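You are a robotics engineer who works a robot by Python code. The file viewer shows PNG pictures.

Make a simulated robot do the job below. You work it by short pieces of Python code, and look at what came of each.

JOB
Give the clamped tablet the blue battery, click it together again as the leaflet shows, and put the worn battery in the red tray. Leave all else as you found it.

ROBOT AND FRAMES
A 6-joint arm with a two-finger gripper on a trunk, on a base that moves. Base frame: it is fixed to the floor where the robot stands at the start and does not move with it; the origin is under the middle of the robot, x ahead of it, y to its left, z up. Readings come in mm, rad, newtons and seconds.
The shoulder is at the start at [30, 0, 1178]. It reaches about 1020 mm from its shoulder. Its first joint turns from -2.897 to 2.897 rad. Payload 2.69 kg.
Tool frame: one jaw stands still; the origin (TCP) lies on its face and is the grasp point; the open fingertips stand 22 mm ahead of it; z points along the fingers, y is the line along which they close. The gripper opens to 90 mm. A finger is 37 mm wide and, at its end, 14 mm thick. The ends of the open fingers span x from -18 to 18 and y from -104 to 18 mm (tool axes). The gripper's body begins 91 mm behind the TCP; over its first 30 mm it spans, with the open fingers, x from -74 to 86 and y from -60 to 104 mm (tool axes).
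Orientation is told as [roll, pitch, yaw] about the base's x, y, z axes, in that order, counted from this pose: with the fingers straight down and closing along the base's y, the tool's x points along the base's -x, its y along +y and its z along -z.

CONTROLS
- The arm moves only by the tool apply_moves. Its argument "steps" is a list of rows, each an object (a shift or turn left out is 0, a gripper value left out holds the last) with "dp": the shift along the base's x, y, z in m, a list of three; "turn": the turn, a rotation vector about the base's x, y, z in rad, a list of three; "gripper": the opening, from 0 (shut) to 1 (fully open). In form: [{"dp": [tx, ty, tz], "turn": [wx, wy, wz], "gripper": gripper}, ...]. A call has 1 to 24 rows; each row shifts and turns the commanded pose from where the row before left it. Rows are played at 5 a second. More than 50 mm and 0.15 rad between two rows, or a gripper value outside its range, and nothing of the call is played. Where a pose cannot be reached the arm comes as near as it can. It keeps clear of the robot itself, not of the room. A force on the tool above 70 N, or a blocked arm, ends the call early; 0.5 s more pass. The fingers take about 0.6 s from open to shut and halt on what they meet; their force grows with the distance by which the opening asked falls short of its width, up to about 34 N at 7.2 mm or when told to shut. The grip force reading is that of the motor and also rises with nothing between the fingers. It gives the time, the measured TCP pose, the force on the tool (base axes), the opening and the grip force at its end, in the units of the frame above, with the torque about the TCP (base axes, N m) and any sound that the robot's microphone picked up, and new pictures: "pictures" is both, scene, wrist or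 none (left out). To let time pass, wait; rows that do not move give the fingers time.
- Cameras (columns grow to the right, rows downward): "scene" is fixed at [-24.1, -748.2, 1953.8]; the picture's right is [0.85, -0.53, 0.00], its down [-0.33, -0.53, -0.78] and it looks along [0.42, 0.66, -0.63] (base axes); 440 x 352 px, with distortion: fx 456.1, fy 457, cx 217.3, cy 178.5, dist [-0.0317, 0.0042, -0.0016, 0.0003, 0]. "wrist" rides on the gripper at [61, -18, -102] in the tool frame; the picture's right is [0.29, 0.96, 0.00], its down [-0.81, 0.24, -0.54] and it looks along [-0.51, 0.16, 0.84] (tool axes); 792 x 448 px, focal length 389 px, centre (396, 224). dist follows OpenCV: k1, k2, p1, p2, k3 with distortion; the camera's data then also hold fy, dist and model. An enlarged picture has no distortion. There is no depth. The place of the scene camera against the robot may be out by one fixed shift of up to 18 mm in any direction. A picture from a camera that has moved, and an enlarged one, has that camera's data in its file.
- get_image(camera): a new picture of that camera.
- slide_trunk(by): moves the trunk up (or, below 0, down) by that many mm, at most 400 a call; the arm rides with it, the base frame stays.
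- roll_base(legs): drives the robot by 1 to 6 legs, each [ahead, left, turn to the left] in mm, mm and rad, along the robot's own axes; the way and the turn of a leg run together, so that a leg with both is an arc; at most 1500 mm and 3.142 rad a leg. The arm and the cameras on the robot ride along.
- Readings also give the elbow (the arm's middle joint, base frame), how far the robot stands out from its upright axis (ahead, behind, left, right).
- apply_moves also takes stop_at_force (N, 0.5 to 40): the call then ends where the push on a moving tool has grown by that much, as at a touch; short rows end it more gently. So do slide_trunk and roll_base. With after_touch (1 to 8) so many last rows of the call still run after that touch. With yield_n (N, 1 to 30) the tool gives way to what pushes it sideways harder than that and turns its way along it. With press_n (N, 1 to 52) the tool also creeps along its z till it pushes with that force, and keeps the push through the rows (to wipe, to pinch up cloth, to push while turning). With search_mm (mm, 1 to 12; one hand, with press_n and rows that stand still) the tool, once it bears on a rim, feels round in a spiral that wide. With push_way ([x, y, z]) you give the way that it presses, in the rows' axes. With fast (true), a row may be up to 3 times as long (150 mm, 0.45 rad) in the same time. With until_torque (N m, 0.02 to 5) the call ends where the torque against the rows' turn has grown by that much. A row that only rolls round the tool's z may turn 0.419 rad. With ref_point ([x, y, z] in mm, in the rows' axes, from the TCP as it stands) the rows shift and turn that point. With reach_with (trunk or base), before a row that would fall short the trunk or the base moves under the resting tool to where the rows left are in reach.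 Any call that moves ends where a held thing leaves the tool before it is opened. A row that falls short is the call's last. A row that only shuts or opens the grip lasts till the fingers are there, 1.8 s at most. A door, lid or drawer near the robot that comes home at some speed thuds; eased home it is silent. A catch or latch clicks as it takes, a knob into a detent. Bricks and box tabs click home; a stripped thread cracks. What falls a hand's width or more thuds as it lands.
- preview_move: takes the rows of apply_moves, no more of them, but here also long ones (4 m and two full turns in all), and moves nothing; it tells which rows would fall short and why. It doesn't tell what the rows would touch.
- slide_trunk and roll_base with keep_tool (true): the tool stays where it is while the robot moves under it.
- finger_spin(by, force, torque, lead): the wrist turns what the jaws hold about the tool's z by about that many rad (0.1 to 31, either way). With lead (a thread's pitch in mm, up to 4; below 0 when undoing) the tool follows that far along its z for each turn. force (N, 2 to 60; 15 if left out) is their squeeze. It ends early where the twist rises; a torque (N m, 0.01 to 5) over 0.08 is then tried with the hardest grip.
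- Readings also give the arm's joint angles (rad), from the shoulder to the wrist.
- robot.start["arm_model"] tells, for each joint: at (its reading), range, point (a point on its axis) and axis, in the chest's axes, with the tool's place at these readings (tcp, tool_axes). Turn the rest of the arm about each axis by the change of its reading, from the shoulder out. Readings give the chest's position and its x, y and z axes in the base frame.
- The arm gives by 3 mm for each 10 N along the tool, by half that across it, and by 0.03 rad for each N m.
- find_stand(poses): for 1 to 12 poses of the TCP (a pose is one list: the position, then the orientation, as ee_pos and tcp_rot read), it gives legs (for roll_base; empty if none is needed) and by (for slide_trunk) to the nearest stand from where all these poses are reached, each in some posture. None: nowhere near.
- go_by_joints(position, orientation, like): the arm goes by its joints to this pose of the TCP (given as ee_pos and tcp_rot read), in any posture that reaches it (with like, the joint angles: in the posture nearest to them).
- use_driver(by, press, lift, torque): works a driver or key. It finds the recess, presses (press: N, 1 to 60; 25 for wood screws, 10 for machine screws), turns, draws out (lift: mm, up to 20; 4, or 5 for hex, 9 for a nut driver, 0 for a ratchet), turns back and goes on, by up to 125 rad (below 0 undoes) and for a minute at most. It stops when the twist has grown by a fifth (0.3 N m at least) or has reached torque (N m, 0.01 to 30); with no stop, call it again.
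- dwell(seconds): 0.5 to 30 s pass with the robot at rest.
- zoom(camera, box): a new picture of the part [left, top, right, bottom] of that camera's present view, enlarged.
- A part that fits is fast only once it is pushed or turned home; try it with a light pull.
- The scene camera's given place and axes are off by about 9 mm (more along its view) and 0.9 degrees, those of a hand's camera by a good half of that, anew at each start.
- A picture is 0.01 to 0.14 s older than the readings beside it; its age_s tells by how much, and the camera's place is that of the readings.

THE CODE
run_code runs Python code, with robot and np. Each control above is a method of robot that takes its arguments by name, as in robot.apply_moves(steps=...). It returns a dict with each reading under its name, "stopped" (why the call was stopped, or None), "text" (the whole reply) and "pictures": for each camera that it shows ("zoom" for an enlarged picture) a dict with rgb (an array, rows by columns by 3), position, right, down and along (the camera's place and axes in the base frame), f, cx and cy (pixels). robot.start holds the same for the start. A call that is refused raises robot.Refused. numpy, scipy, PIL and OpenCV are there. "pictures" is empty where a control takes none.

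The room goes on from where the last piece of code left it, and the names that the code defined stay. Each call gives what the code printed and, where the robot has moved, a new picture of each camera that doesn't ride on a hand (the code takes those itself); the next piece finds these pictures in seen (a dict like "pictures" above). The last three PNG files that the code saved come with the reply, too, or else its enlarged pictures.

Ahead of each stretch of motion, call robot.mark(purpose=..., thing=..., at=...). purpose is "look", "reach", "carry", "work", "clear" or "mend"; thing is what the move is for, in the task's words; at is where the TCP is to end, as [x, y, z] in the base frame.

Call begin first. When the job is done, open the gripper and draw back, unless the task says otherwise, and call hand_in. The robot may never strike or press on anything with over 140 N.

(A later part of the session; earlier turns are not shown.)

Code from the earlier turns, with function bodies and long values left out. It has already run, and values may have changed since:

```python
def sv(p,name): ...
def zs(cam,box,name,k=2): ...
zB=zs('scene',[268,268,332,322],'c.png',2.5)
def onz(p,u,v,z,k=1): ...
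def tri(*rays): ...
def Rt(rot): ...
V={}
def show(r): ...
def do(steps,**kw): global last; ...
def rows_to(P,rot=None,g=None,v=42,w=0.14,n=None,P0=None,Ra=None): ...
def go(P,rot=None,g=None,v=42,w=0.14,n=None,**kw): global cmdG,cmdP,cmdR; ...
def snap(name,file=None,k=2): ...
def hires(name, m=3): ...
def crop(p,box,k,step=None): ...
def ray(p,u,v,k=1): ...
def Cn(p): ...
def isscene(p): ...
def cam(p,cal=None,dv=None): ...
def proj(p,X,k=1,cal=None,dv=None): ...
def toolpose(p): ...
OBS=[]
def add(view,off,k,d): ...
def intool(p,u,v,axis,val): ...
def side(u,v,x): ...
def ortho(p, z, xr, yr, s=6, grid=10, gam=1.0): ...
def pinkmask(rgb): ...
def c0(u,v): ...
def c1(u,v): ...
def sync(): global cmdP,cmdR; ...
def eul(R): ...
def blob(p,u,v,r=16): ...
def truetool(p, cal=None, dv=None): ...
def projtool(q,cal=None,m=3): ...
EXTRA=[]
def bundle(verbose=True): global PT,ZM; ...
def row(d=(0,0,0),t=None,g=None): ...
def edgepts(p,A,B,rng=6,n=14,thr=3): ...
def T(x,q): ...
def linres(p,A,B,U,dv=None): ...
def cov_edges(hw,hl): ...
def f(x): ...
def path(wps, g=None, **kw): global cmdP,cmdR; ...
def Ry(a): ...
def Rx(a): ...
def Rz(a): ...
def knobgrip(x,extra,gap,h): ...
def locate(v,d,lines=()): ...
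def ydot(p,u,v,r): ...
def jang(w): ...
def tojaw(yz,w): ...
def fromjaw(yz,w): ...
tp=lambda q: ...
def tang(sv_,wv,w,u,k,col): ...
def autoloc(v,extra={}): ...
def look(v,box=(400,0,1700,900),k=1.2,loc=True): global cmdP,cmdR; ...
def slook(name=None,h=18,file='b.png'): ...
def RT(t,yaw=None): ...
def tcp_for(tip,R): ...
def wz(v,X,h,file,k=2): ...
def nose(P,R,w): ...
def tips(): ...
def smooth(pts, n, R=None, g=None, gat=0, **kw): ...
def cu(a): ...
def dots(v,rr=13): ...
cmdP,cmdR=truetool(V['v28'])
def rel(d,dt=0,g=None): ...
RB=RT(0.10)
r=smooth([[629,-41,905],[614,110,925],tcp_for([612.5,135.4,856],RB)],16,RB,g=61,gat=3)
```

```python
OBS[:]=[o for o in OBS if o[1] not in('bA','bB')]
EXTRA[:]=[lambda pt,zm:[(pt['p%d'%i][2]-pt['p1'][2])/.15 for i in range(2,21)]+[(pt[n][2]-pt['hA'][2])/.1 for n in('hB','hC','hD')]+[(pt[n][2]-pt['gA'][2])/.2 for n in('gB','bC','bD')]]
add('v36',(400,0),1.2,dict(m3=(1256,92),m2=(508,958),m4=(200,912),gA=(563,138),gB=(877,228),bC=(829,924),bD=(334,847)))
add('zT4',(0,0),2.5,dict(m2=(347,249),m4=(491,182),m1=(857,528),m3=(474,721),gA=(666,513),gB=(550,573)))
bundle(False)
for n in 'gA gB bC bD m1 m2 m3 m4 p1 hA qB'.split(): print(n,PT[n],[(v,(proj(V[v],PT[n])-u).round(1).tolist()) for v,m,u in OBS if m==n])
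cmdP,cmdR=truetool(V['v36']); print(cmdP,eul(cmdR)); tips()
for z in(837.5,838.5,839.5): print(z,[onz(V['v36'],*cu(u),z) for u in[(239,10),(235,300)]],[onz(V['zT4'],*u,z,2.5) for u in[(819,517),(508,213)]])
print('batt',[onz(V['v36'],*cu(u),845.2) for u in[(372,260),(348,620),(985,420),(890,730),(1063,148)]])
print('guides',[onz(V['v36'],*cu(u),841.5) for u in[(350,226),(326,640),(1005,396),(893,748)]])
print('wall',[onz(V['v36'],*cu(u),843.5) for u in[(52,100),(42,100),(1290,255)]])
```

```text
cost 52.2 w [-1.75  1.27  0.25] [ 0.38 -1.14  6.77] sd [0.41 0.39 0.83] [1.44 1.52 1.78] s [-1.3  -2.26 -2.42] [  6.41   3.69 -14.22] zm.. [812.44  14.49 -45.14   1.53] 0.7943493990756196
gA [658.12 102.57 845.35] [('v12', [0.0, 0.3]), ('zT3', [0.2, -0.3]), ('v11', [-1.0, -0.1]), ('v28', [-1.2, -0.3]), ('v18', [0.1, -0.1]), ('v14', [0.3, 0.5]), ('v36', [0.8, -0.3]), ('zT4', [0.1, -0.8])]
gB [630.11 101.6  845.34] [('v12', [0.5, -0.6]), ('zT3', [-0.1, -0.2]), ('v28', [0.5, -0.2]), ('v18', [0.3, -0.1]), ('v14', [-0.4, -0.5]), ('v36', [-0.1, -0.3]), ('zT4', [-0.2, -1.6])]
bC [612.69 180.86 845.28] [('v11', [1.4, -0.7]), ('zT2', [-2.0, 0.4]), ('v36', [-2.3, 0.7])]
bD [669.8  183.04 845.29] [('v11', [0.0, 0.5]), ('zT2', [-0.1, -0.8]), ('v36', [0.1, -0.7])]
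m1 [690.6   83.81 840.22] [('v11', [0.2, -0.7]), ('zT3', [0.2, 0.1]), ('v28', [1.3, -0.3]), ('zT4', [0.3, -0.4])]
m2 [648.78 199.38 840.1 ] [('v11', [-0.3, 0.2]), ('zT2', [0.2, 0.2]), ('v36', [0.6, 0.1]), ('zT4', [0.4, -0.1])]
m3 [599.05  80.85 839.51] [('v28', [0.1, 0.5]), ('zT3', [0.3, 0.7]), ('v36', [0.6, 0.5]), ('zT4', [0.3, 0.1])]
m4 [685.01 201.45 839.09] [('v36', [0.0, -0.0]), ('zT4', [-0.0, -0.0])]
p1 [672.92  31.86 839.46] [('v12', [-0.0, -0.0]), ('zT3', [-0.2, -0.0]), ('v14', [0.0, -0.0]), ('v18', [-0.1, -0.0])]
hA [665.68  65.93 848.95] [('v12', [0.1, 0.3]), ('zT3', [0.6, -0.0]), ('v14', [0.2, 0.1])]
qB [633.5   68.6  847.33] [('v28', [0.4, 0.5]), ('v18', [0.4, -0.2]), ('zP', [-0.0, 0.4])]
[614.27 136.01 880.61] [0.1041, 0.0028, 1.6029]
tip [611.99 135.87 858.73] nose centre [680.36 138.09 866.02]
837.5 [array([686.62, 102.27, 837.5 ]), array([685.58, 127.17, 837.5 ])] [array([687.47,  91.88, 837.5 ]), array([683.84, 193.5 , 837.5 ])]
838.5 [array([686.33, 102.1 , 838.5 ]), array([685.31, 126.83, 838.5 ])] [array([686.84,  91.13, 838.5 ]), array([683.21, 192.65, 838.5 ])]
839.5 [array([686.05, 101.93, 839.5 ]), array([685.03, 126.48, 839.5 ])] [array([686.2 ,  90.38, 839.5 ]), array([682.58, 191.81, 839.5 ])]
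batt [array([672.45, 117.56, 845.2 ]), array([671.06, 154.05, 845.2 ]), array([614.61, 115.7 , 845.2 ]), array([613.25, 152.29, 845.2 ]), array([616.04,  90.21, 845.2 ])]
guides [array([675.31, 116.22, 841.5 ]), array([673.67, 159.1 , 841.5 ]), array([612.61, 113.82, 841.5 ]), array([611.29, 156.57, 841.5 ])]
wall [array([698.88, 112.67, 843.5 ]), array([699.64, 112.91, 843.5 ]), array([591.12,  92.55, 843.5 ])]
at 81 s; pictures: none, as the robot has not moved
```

```python
RB=RT(0.103)
r=path([(tcp_for([611.5,135.4,842.5],RB),RB,2)])
r=do([row((0,0,-1))]*7,stop_at_force=2.5); sync()
look('v37',loc=False); slook(h=22); tips()
```

```text
{'stopped': None, 'time_s': 82.0, 'ee_pos': [614.0, 133.0, 864.0], 'tcp_rot': [0.098, -0.003, 1.608], 'wrist_force': [0.4, -0.5, 0.1], 'moment': [0.01, -0.05, -0.02], 'width': 61.2, 'grasp_force': 0.0}
pose [613.27 134.17 862.72] [0.0992, -0.0037, 1.6083]
{'stopped': "stopped in row 6: the force on the tool changed by as much as was asked; the commanded pose now lies on the row's line, as far along as the tool got", 'time_s': 83.6, 'ee_pos': [613.5, 133.8, 860.3], 'tcp_rot': [0.096, -0.004, 1.609], 'wrist_force': [-0.7, -0.4, 1.4], 'moment': [0.02, -0.11, -0.05], 'width': 61.2, 'grasp_force': 0.0}
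    ["stopped in row 6: the force on the tool changed by as much as was asked; the commanded pose now lies on the row's line, as far along as the tool got"]
pose [613.03 134.23 861.88] [0.0968, -0.0041, 1.608]
tip [611.14 134.02 839.19] nose centre [679.44 136.57 847.01]
at 84 s; pictures: scene, a.png, b.png
```

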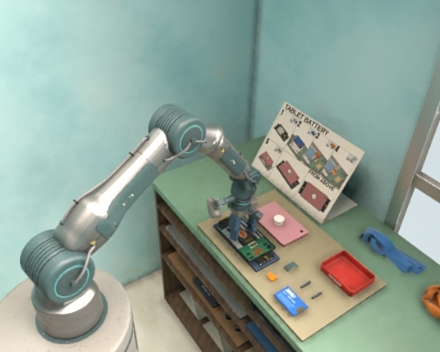

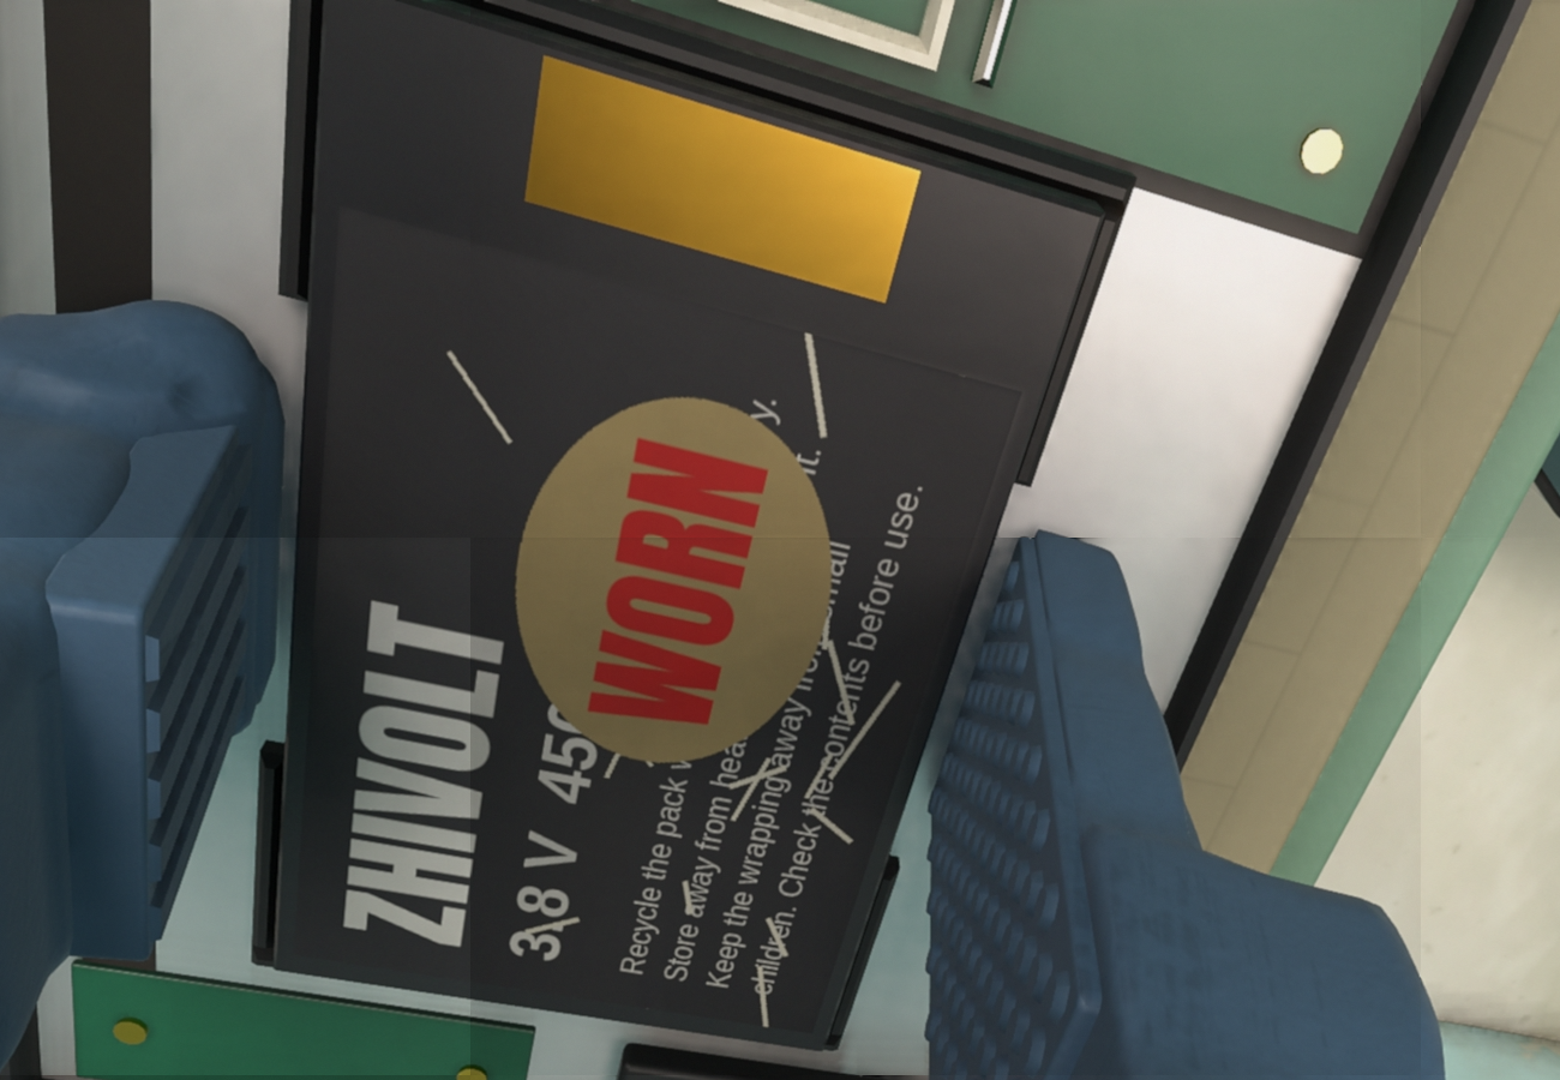

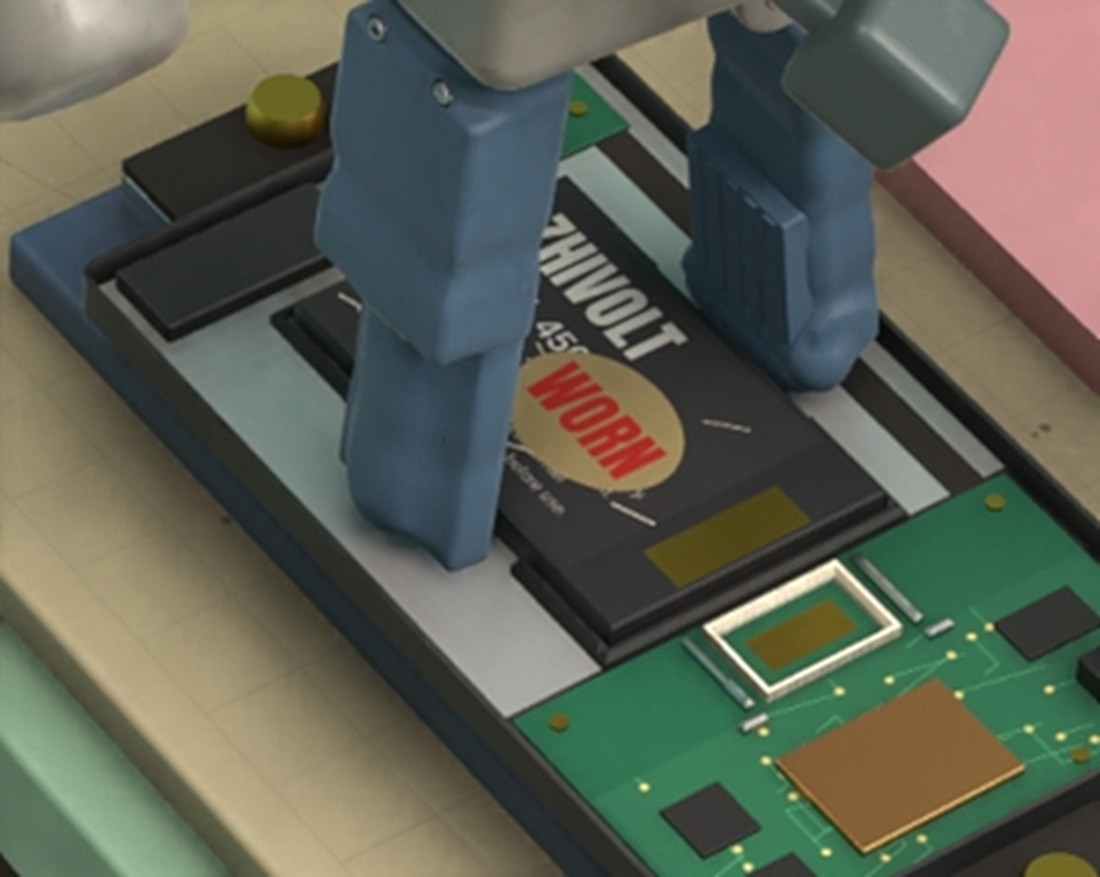

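```python
cmdP,cmdR=locate('v37',dict(m3=cu((1322,151)),m4=cu((129,1032)),gA=cu((525,201)),gB=cu((886,303)),bD=cu((275,968)))); tips()
print([onz(V['v37'],*cu(u),845.3) for u in[(305,400),(287,730),(1000,530),(900,820)]])
```

```text
v37 true [613.76 134.23 859.9 ] [0.0968, -0.0029, 1.6094] cost 7.2
tip [611.63 134.21 838.  ] nose centre [679.93 136.83 845.79]
[array([671.98, 122.55, 845.3 ]), array([670.9 , 153.97, 845.3 ]), array([614.65, 117.1 , 845.3 ]), array([613.74, 148.94, 845.3 ])]
at 84 s; pictures: none, as the robot has not moved
```

```python
r=do([row((1.6,0.6,0.3),(0,0,-0.005)),row((0.4,0,0),g=54),row(),row(),row()]); sync()
look('v38',loc=False); tips()
```

```text
{'stopped': None, 'time_s': 84.9, 'ee_pos': [615.5, 135.7, 861.3], 'tcp_rot': [0.091, -0.003, 1.6], 'wrist_force': [3.1, 1.0, 1.2], 'moment': [0.03, -0.07, -0.06], 'width': 57.1, 'grasp_force': 13.3}
    ['mean force: [2.29, 0.57, 0.59]']
pose [616.65 136.16 861.19] [0.0933, -0.001, 1.597]
tip [614.05 135.92 839.34] nose centre [678.29 137.68 846.93]
at 85 s; pictures: scene, a.png
```

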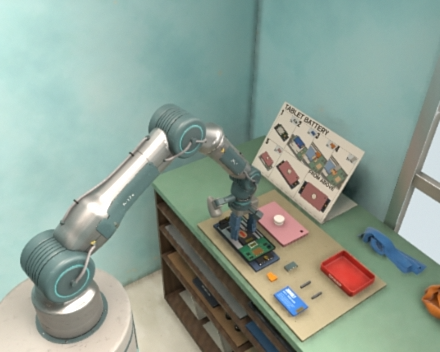

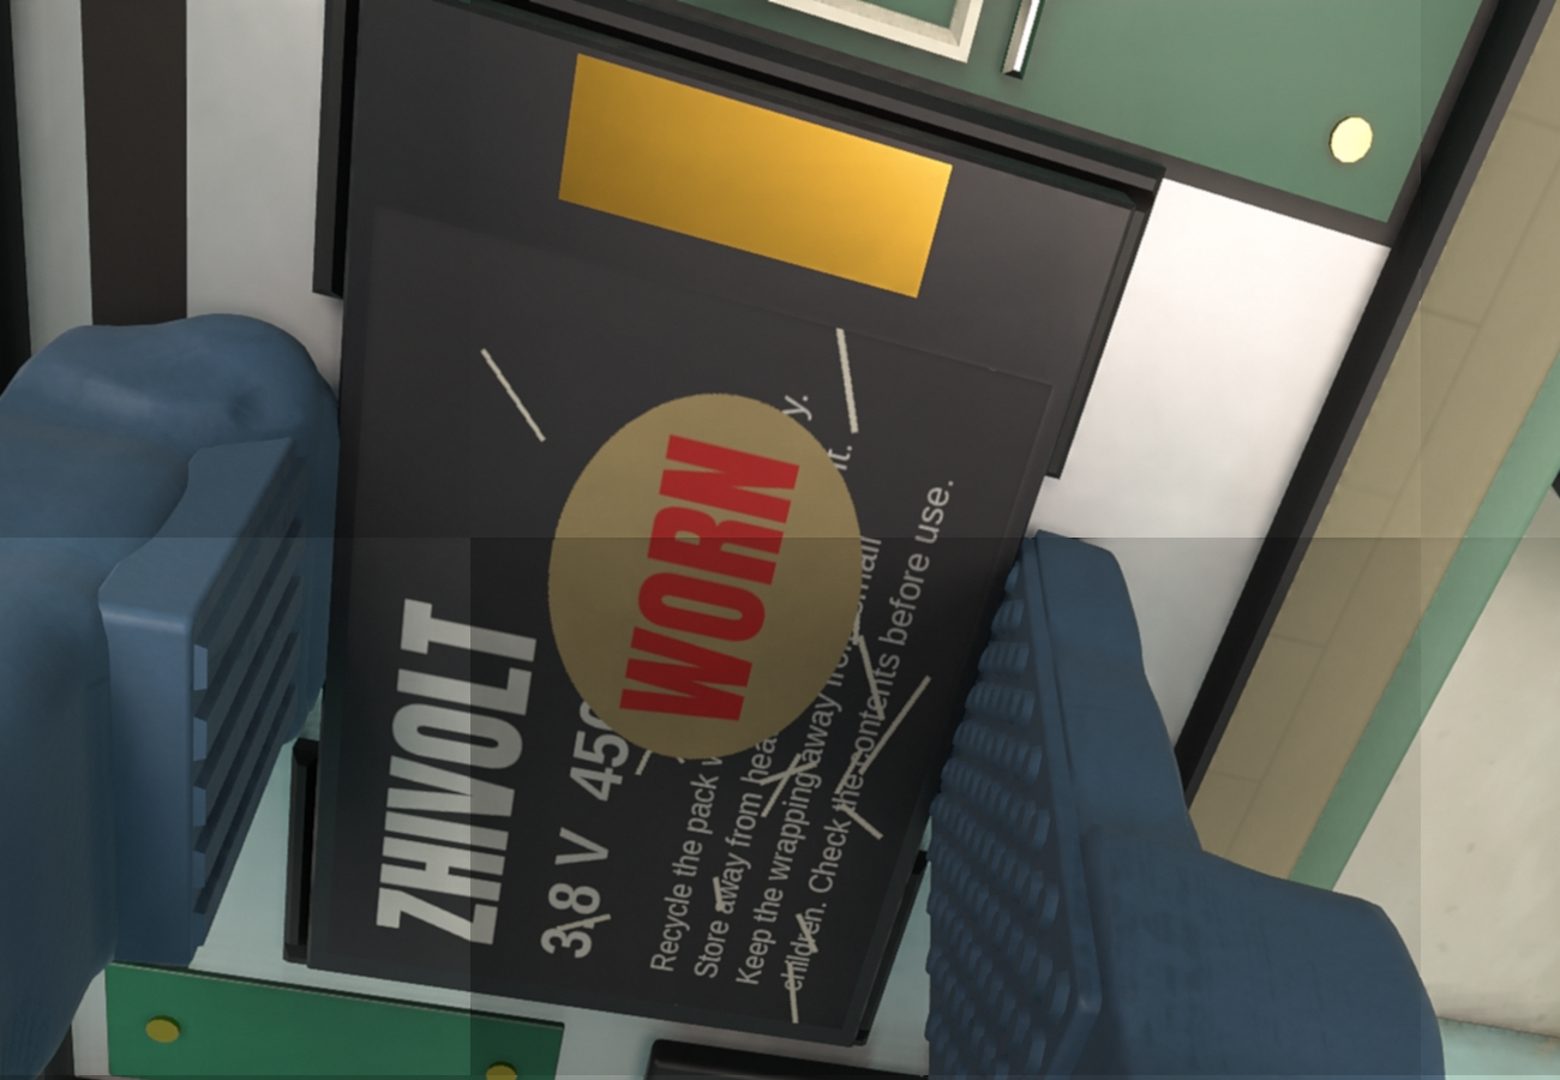

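```python
cmdP,cmdR=locate('v38',dict(m3=cu((1351,139)),m4=cu((162,1029)),gA=cu((558,199)),gB=cu((917,298)),bD=cu((307,967)))); tips(); BT_SEAT=(cmdP.copy(),cmdR.copy())
robot.mark(purpose='work',thing='worn battery',at=[616.4,135.4,872])
r=do([row((0.3,0,1))]+[row((0,0,1.5))]*4+[row((0,0,3))]*2); sync()
look('v39',loc=False); slook(h=22); tips()
V['zR']=zs('scene',[312,244,384,301],'c.png',2.5)
```

```text
v38 true [616.27 135.54 860.1 ] [0.0936, -0.0008, 1.5996] cost 6.2
tip [614.21 135.49 838.2 ] nose centre [678.46 137.34 845.69]
{'stopped': None, 'time_s': 86.6, 'ee_pos': [615.9, 136.0, 872.0], 'tcp_rot': [0.097, 0.001, 1.601], 'wrist_force': [-0.1, -0.2, -0.7], 'moment': [-0.02, 0.01, -0.01], 'width': 57.1, 'grasp_force': 12.5}
pose [615.1  137.34 872.49] [0.0974, -0.0007, 1.5994]
tip [613.36 136.6  850.35] nose centre [677.64 138.5  857.62]
at 87 s; pictures: scene, a.png, b.png, c.png
```

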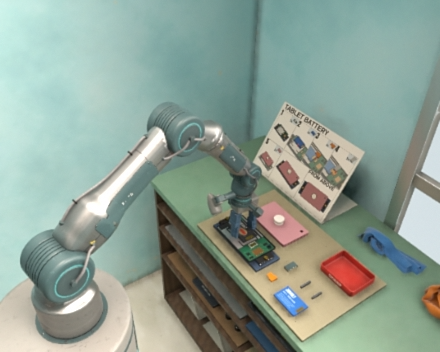

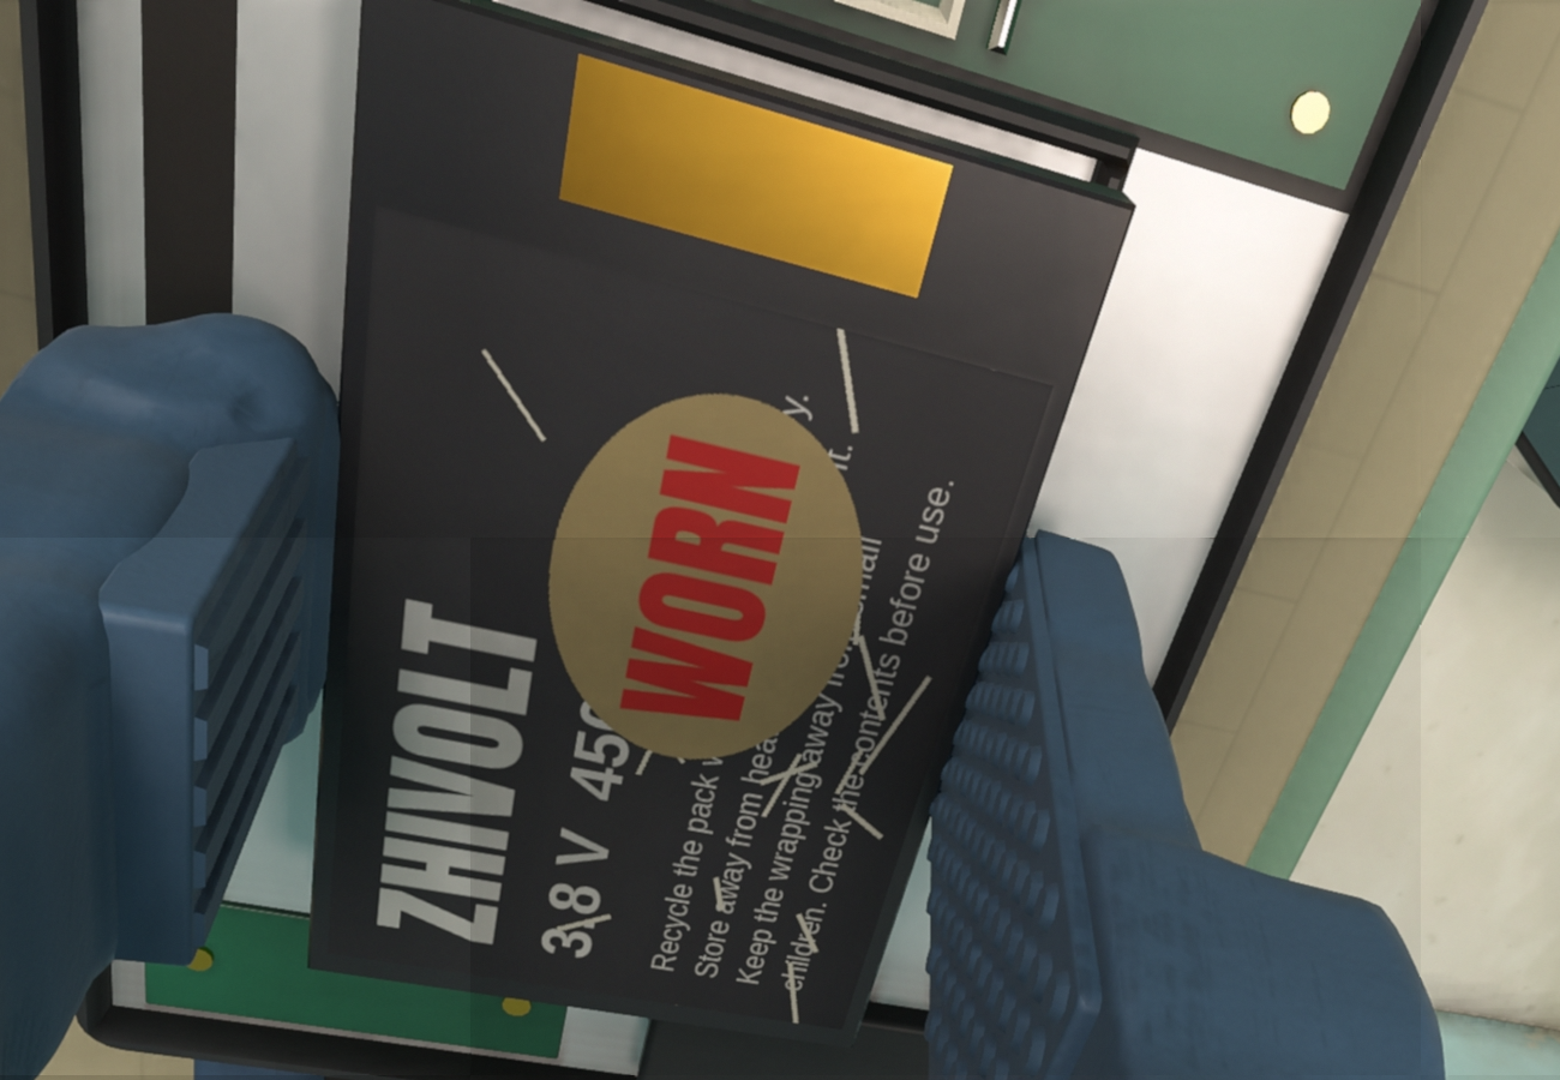

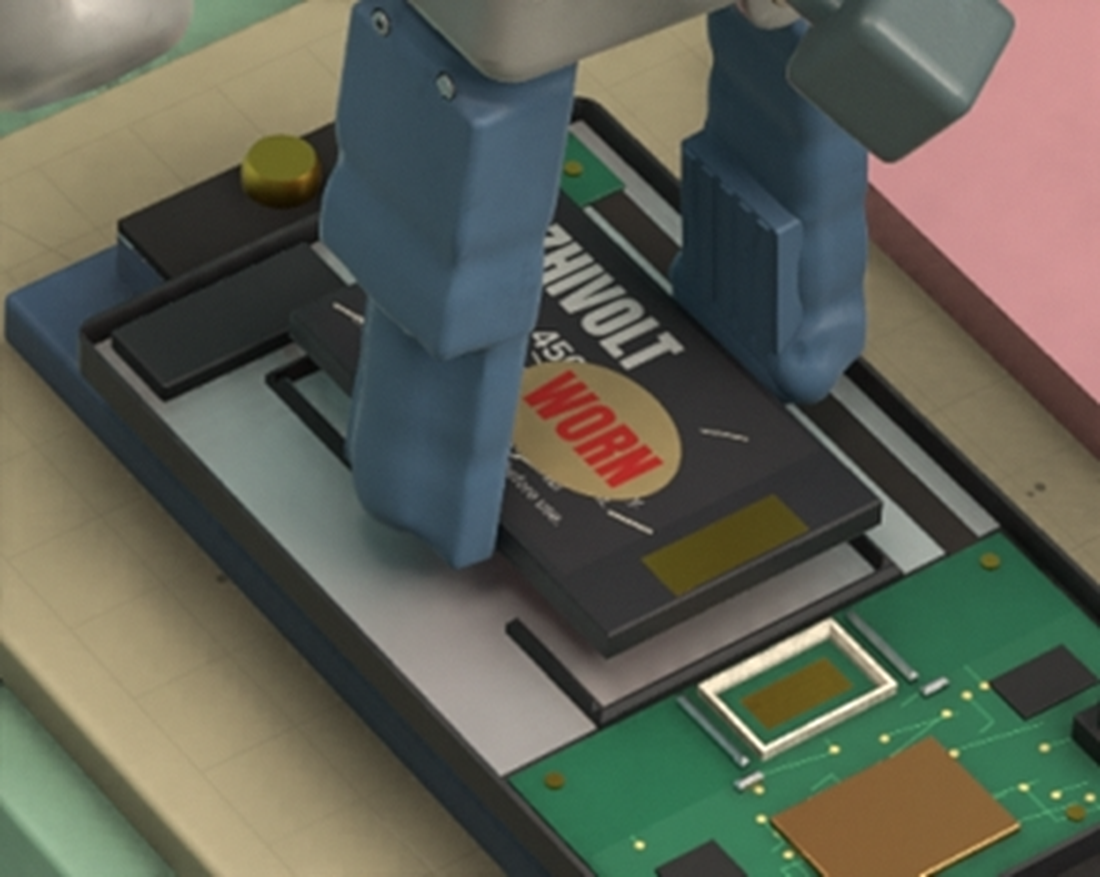

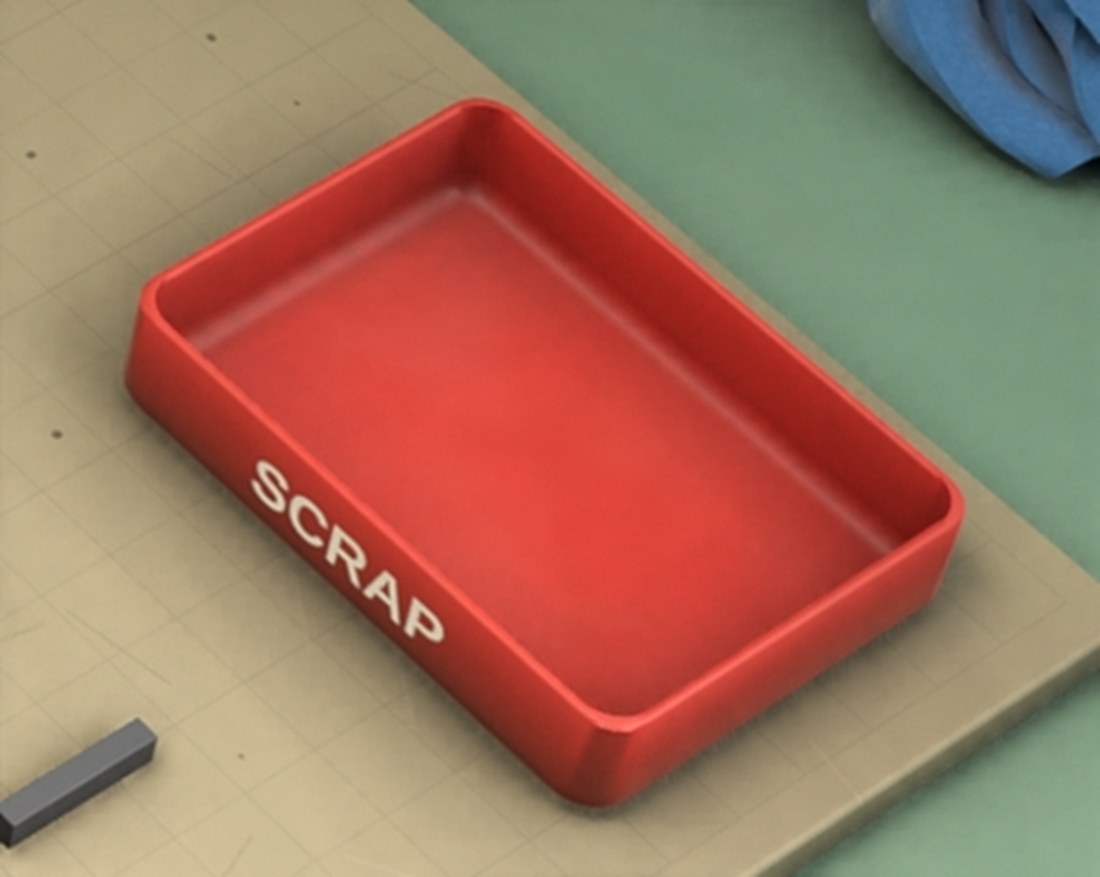

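```python
zR=V['zR']
print('bottom',[onz(zR,*u,812.4,2.5) for u in[(140,405),(560,790),(625,800),(925,605)]])
for z in(836,840,844): print(z,'outer',[onz(zR,*u,z,2.5)[:2] for u in[(155,322),(585,720),(645,722),(950,532)]],'inner',[onz(zR,*u,z,2.5)[:2] for u in[(380,515),(730,295),(310,195),(790,618)]])
print(robot.preview_move(steps=[row(np.array([795,-172,838])-cmdP)])['text'])
```

```text
bottom [array([ 784.85, -111.81,  812.4 ]), array([ 789.74, -231.89,  812.4 ]), array([ 799.28, -240.57,  812.4 ]), array([ 888.91, -237.43,  812.4 ])]
836 outer [array([ 786.28, -109.5 ]), array([ 789.57, -232.69]), array([ 799.55, -239.34]), array([ 888.73, -237.35])] inner [array([ 790.85, -172.75]), array([ 896.82, -167.78]), array([ 839.48, -100.04]), array([ 843.91, -235.93])]
840 outer [array([ 783.39, -111.78]), array([ 786.66, -234.53]), array([ 796.61, -241.15]), array([ 885.47, -239.17])] inner [array([ 787.93, -174.8 ]), array([ 893.53, -169.85]), array([ 836.4 , -102.35]), array([ 840.81, -237.76])]
844 outer [array([ 780.49, -114.06]), array([ 783.75, -236.37]), array([ 793.67, -242.97]), array([ 882.2, -241. ])] inner [array([ 785.02, -176.85]), array([ 890.24, -171.92]), array([ 833.31, -104.67]), array([ 837.7 , -239.58])]
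would fall short: row 1 (row 1: the arm is stretched; short by 44.0 mm and 0.0 rad; no clear posture reaches the last pose from here; it does with the base 100.0 mm ahead and 0.0 to the left; it does with the tool turned by [0.017, -0.524, 0.0] rad about the base axes; with reach_with the robot looks for a place from which the rows are in reach)
at 87 s; pictures: scene
```

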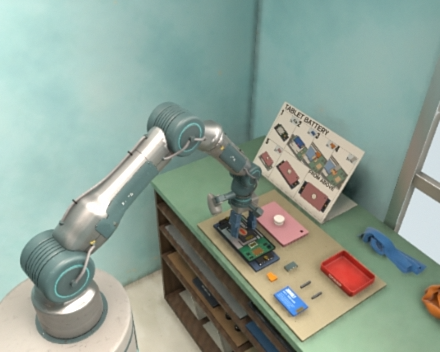

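```python
robot.mark(purpose='carry',thing='worn battery',at=[809,-168,837])
r=smooth([[616,136,925],[715,-120,915],[717,-168,885]],13)
if not r['stopped']:
    r=robot.roll_base(legs=[[90,0,0]]); last=r; show(r); print(r['robot x, y, heading']); sync()
look('v40',(0,0,2376,1344),.66,loc=False); slook(h=32); tips()
```

```text
{'stopped': None, 'time_s': 90.4, 'ee_pos': [717.8, -169.1, 887.5], 'tcp_rot': [0.098, -0.001, 1.601], 'wrist_force': [0.5, 2.0, -0.9], 'moment': [-0.04, -0.02, 0.0], 'width': 57.1, 'grasp_force': 13.2}
pose [ 718.33 -170.56  885.72] [0.0968, 0.0002, 1.5999]
{'stopped': None, 'time_s': 91.6, 'ee_pos': [807.3, -170.6, 888.8], 'tcp_rot': [0.095, -0.001, 1.601], 'wrist_force': [-0.6, 0.0, -0.4], 'moment': [-0.01, 0.02, -0.03], 'width': 57.1, 'grasp_force': 12.4}
[91.4, -2.9, -0.002]
pose [ 806.28 -169.16  889.08] [0.0952, -0.0032, 1.6016]
tip [ 804.7  -169.9   867.04] nose centre [ 868.96 -167.95  874.45]
at 92 s; pictures: scene, a.png, b.png
```

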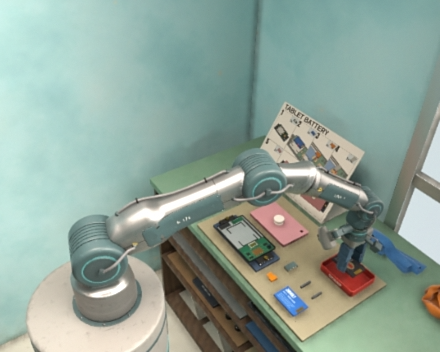

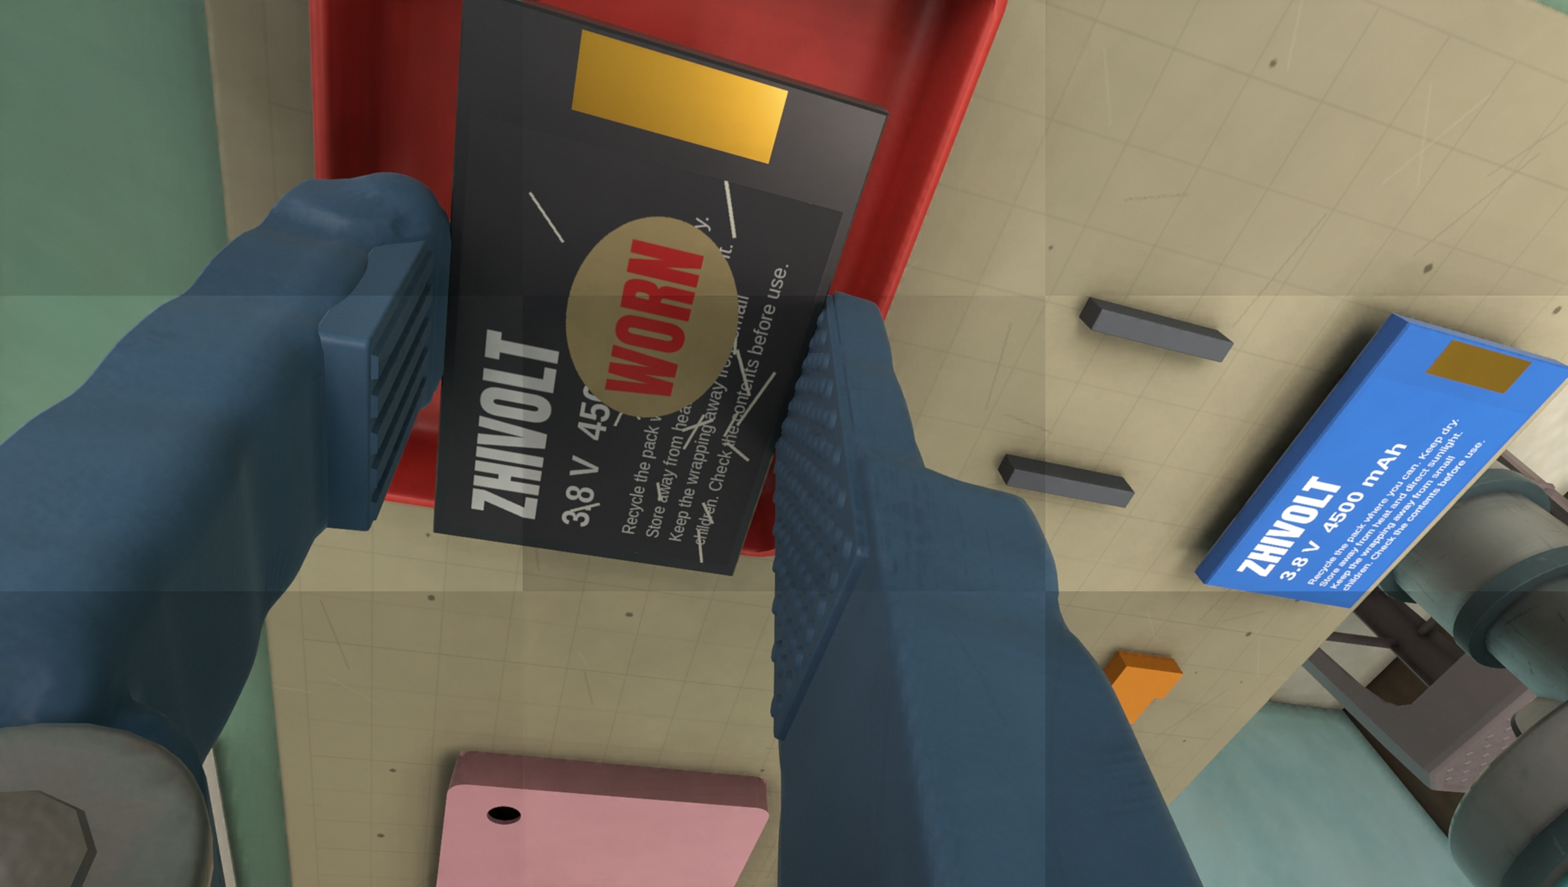

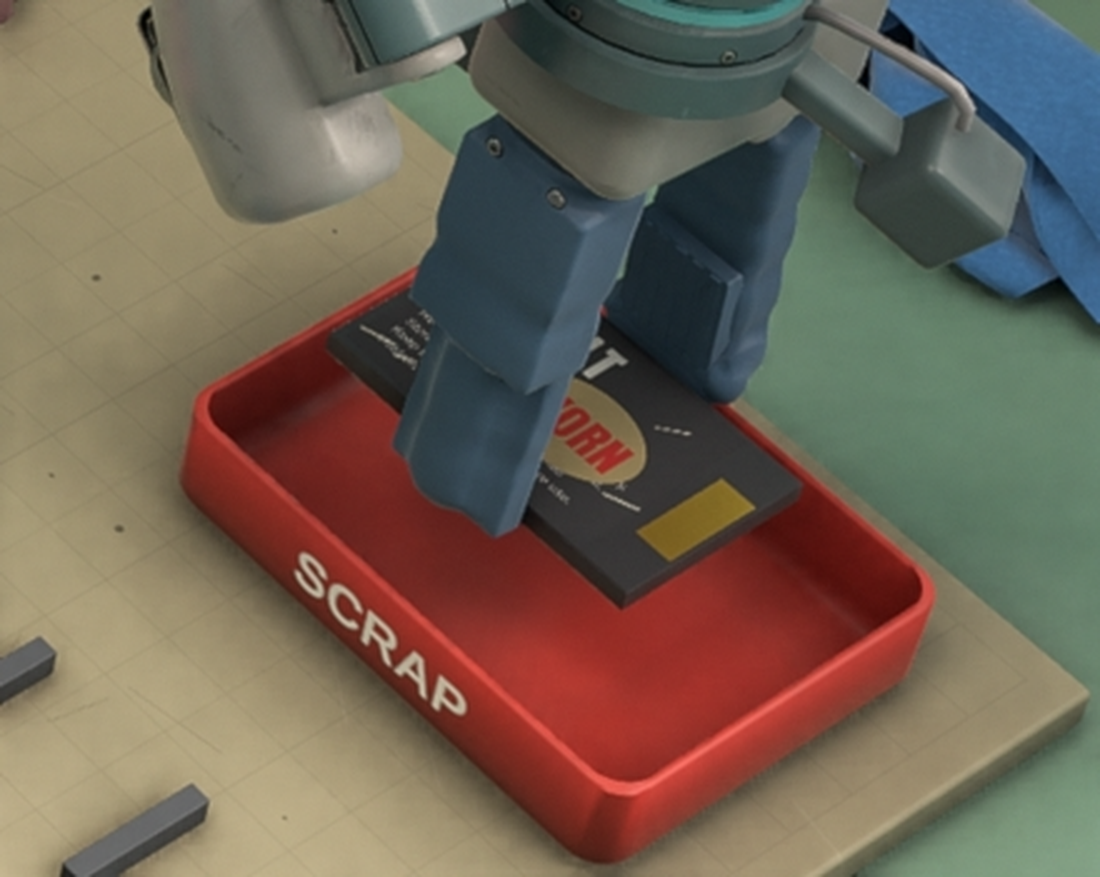

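```python
print('rim',[onz(V['v40'],*u,836.5,.66) for u in[(327,20),(329,160),(992,10),(880,300),(410,494)]])
for n,a,b in[('+x-y',(1407,321),(683,626)),('+x+y',(1205,585),(353,289)),('-x+y',(1347,608),(120,427)),('g1',(1427,372),(583,620)),('g2',(1510,394),(469,690)),('g3',(1530,363),(505,729)),('g4',(1445,340),(617,658))]:
    X,e=tri(ray(V['v40'],*a,.66),ray(zB,*b,2.5)); print(n,X,e)
print(robot.preview_move(steps=[row(np.array([809,-169,834])-cmdP)])['text'])
```

```text
rim [array([ 892.24, -195.4 ,  836.5 ]), array([ 891.66, -171.92,  836.5 ]), array([ 784.26, -231.74,  836.5 ]), array([ 782.59, -174.63,  836.5 ]), array([873.14, -97.19, 836.5 ])]
+x-y [ 648.14 -203.73  827.35] [0.5, 0.5]
+x+y [ 644.44 -112.26  828.19] [0.56, 0.56]
-x+y [ 587.12 -113.99  827.12] [0.68, 0.68]
g1 [ 632.58 -193.69  828.56] [0.53, 0.53]
g2 [ 604.48 -194.94  829.36] [0.54, 0.54]
g3 [ 605.43 -203.95  828.07] [0.77, 0.77]
g4 [ 633.39 -202.43  827.04] [0.67, 0.67]
every row is in reach
at 92 s; pictures: scene
```

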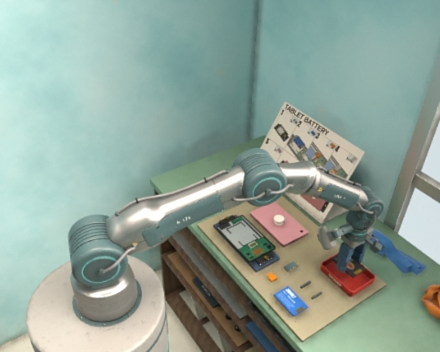

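```python
r=do([row((-1.5,1,-12)),row((-1,0.5,-16)),row((0,0,-10)),row((0,0,-6))]); sync()
if not r['stopped']:
    r=do([row((0,0,-1.5))]*10,stop_at_force=2); sync()
look('v41',(0,0,2376,1344),.66,loc=False); slook(h=32); tips()
```

```text
{'stopped': None, 'time_s': 92.8, 'ee_pos': [804.7, -167.7, 843.3], 'tcp_rot': [0.097, -0.001, 1.601], 'wrist_force': [-0.4, -0.1, -0.1], 'moment': [0.02, -0.01, 0.02], 'width': 57.1, 'grasp_force': 12.8}
pose [ 804.55 -168.04  843.12] [0.095, -0.0022, 1.6008]
{'stopped': "stopped in row 6: the force on the tool changed by as much as was asked; the commanded pose now lies on the row's line, as far along as the tool got", 'time_s': 94.5, 'ee_pos': [806.4, -168.5, 837.8], 'tcp_rot': [0.097, -0.001, 1.601], 'wrist_force': [-1.0, 0.6, -0.7], 'moment': [0.0, 0.01, -0.01], 'width': 57.1, 'grasp_force': 12.6}
    ["stopped in row 6: the force on the tool changed by as much as was asked; the commanded pose now lies on the row's line, as far along as the tool got"]
pose [ 805.82 -168.43  838.43] [0.0965, -0.0018, 1.6022]
tip [ 803.98 -168.5   816.22] nose centre [ 868.25 -166.53  823.52]
at 95 s; pictures: scene, a.png, b.png
```

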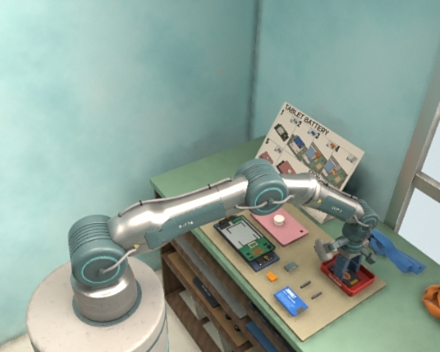

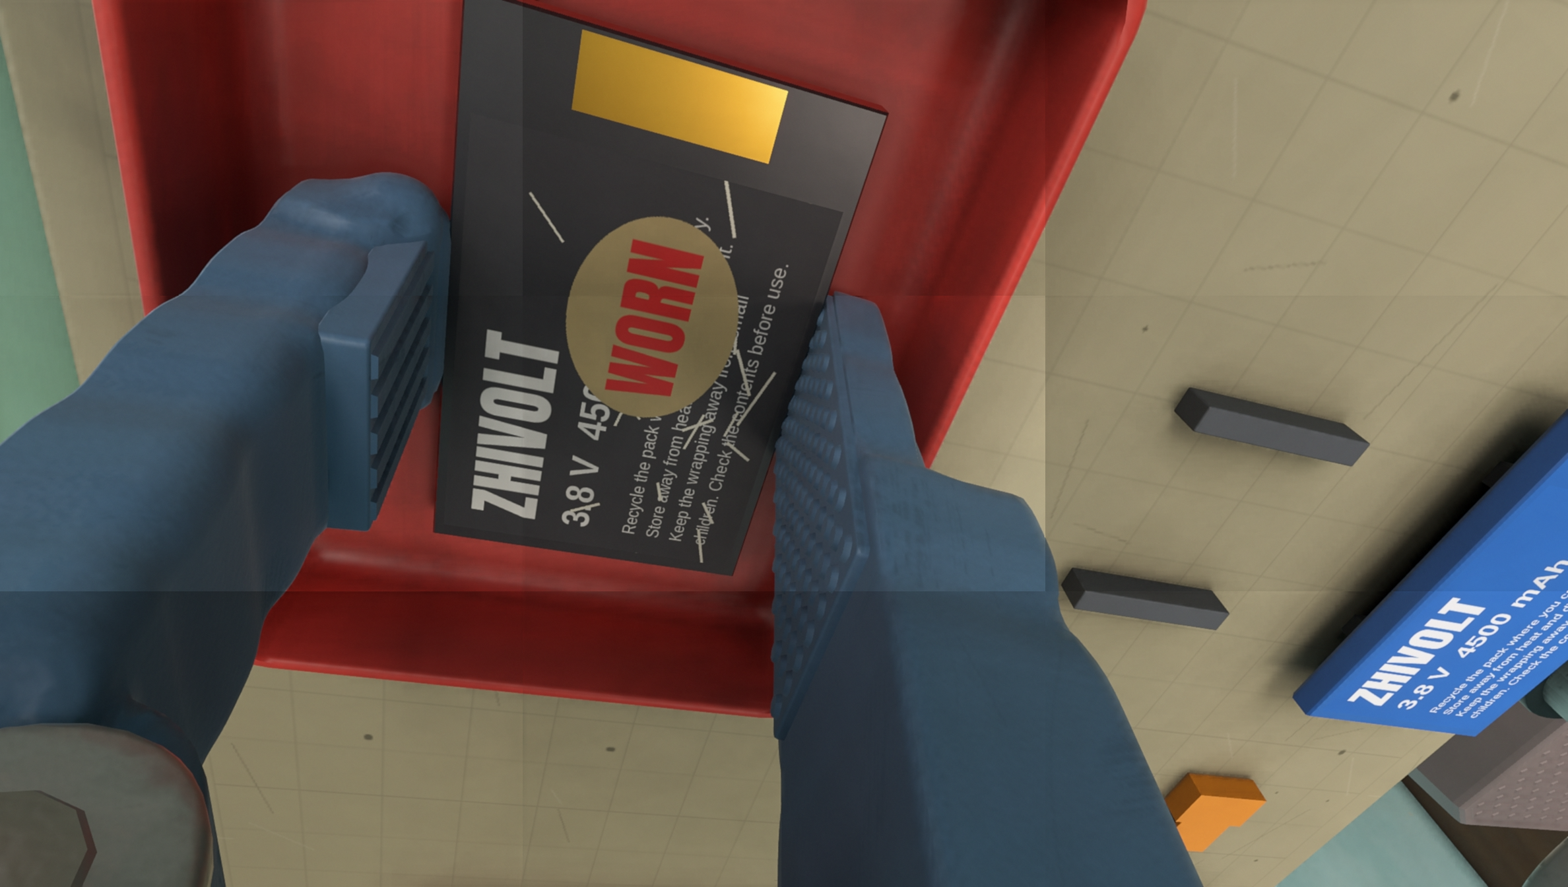

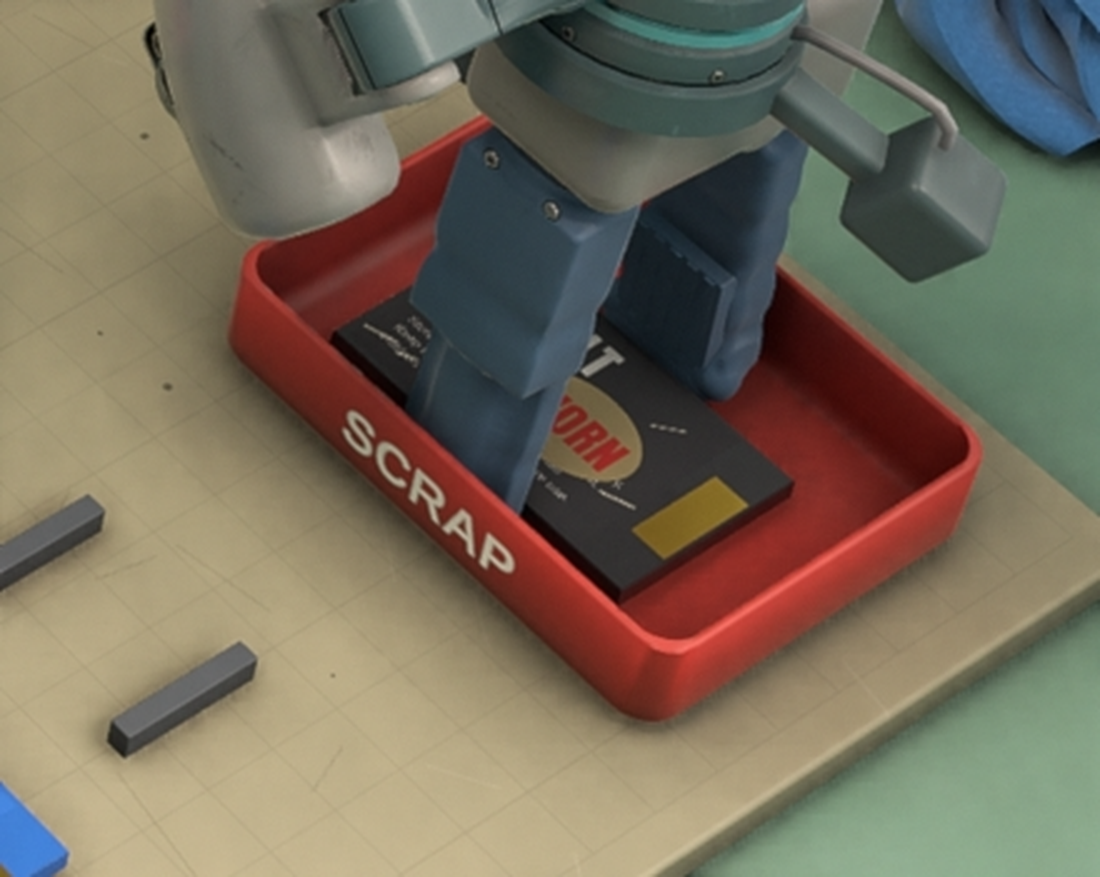

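```python
robot.mark(purpose='clear',thing='worn battery',at=[805,-168,868])
r=do([row(g=62.5),row((-1.2,0,0.5)),row((0,0,10)),row((0,0,20))]); sync()
robot.mark(purpose='reach',thing='blue battery',at=[591,-159.7,841.5])
RB=RT(0.097)
r=smooth([[803,-168,905],[590,-160,910],tcp_for([586.3,-159.7,838],RB)],9,RB)
look('v42',loc=False); slook('z42',h=28); tips()
V['zT5']=zs('scene',[215,208,275,258],'c.png',2.5)
```

```text
{'stopped': None, 'time_s': 96.3, 'ee_pos': [804.9, -168.3, 867.8], 'tcp_rot': [0.098, -0.003, 1.602], 'wrist_force': [0.1, -0.2, -0.6], 'moment': [-0.02, 0.0, 0.01], 'width': 62.8, 'grasp_force': 0.0}
pose [ 804.51 -168.03  867.86] [0.0971, -0.002, 1.5996]
{'stopped': None, 'time_s': 98.4, 'ee_pos': [589.4, -160.9, 859.6], 'tcp_rot': [0.098, -0.003, 1.602], 'wrist_force': [-0.2, -0.3, -0.6], 'moment': [0.01, 0.0, -0.01], 'width': 62.8, 'grasp_force': 0.1}
pose [ 589.34 -158.63  859.31] [0.0964, -0.0032, 1.6002]
tip [ 587.23 -159.76  837.56] nose centre [ 657.14 -157.66  845.57]
at 98 s; pictures: scene, a.png, b.png, c.png
```

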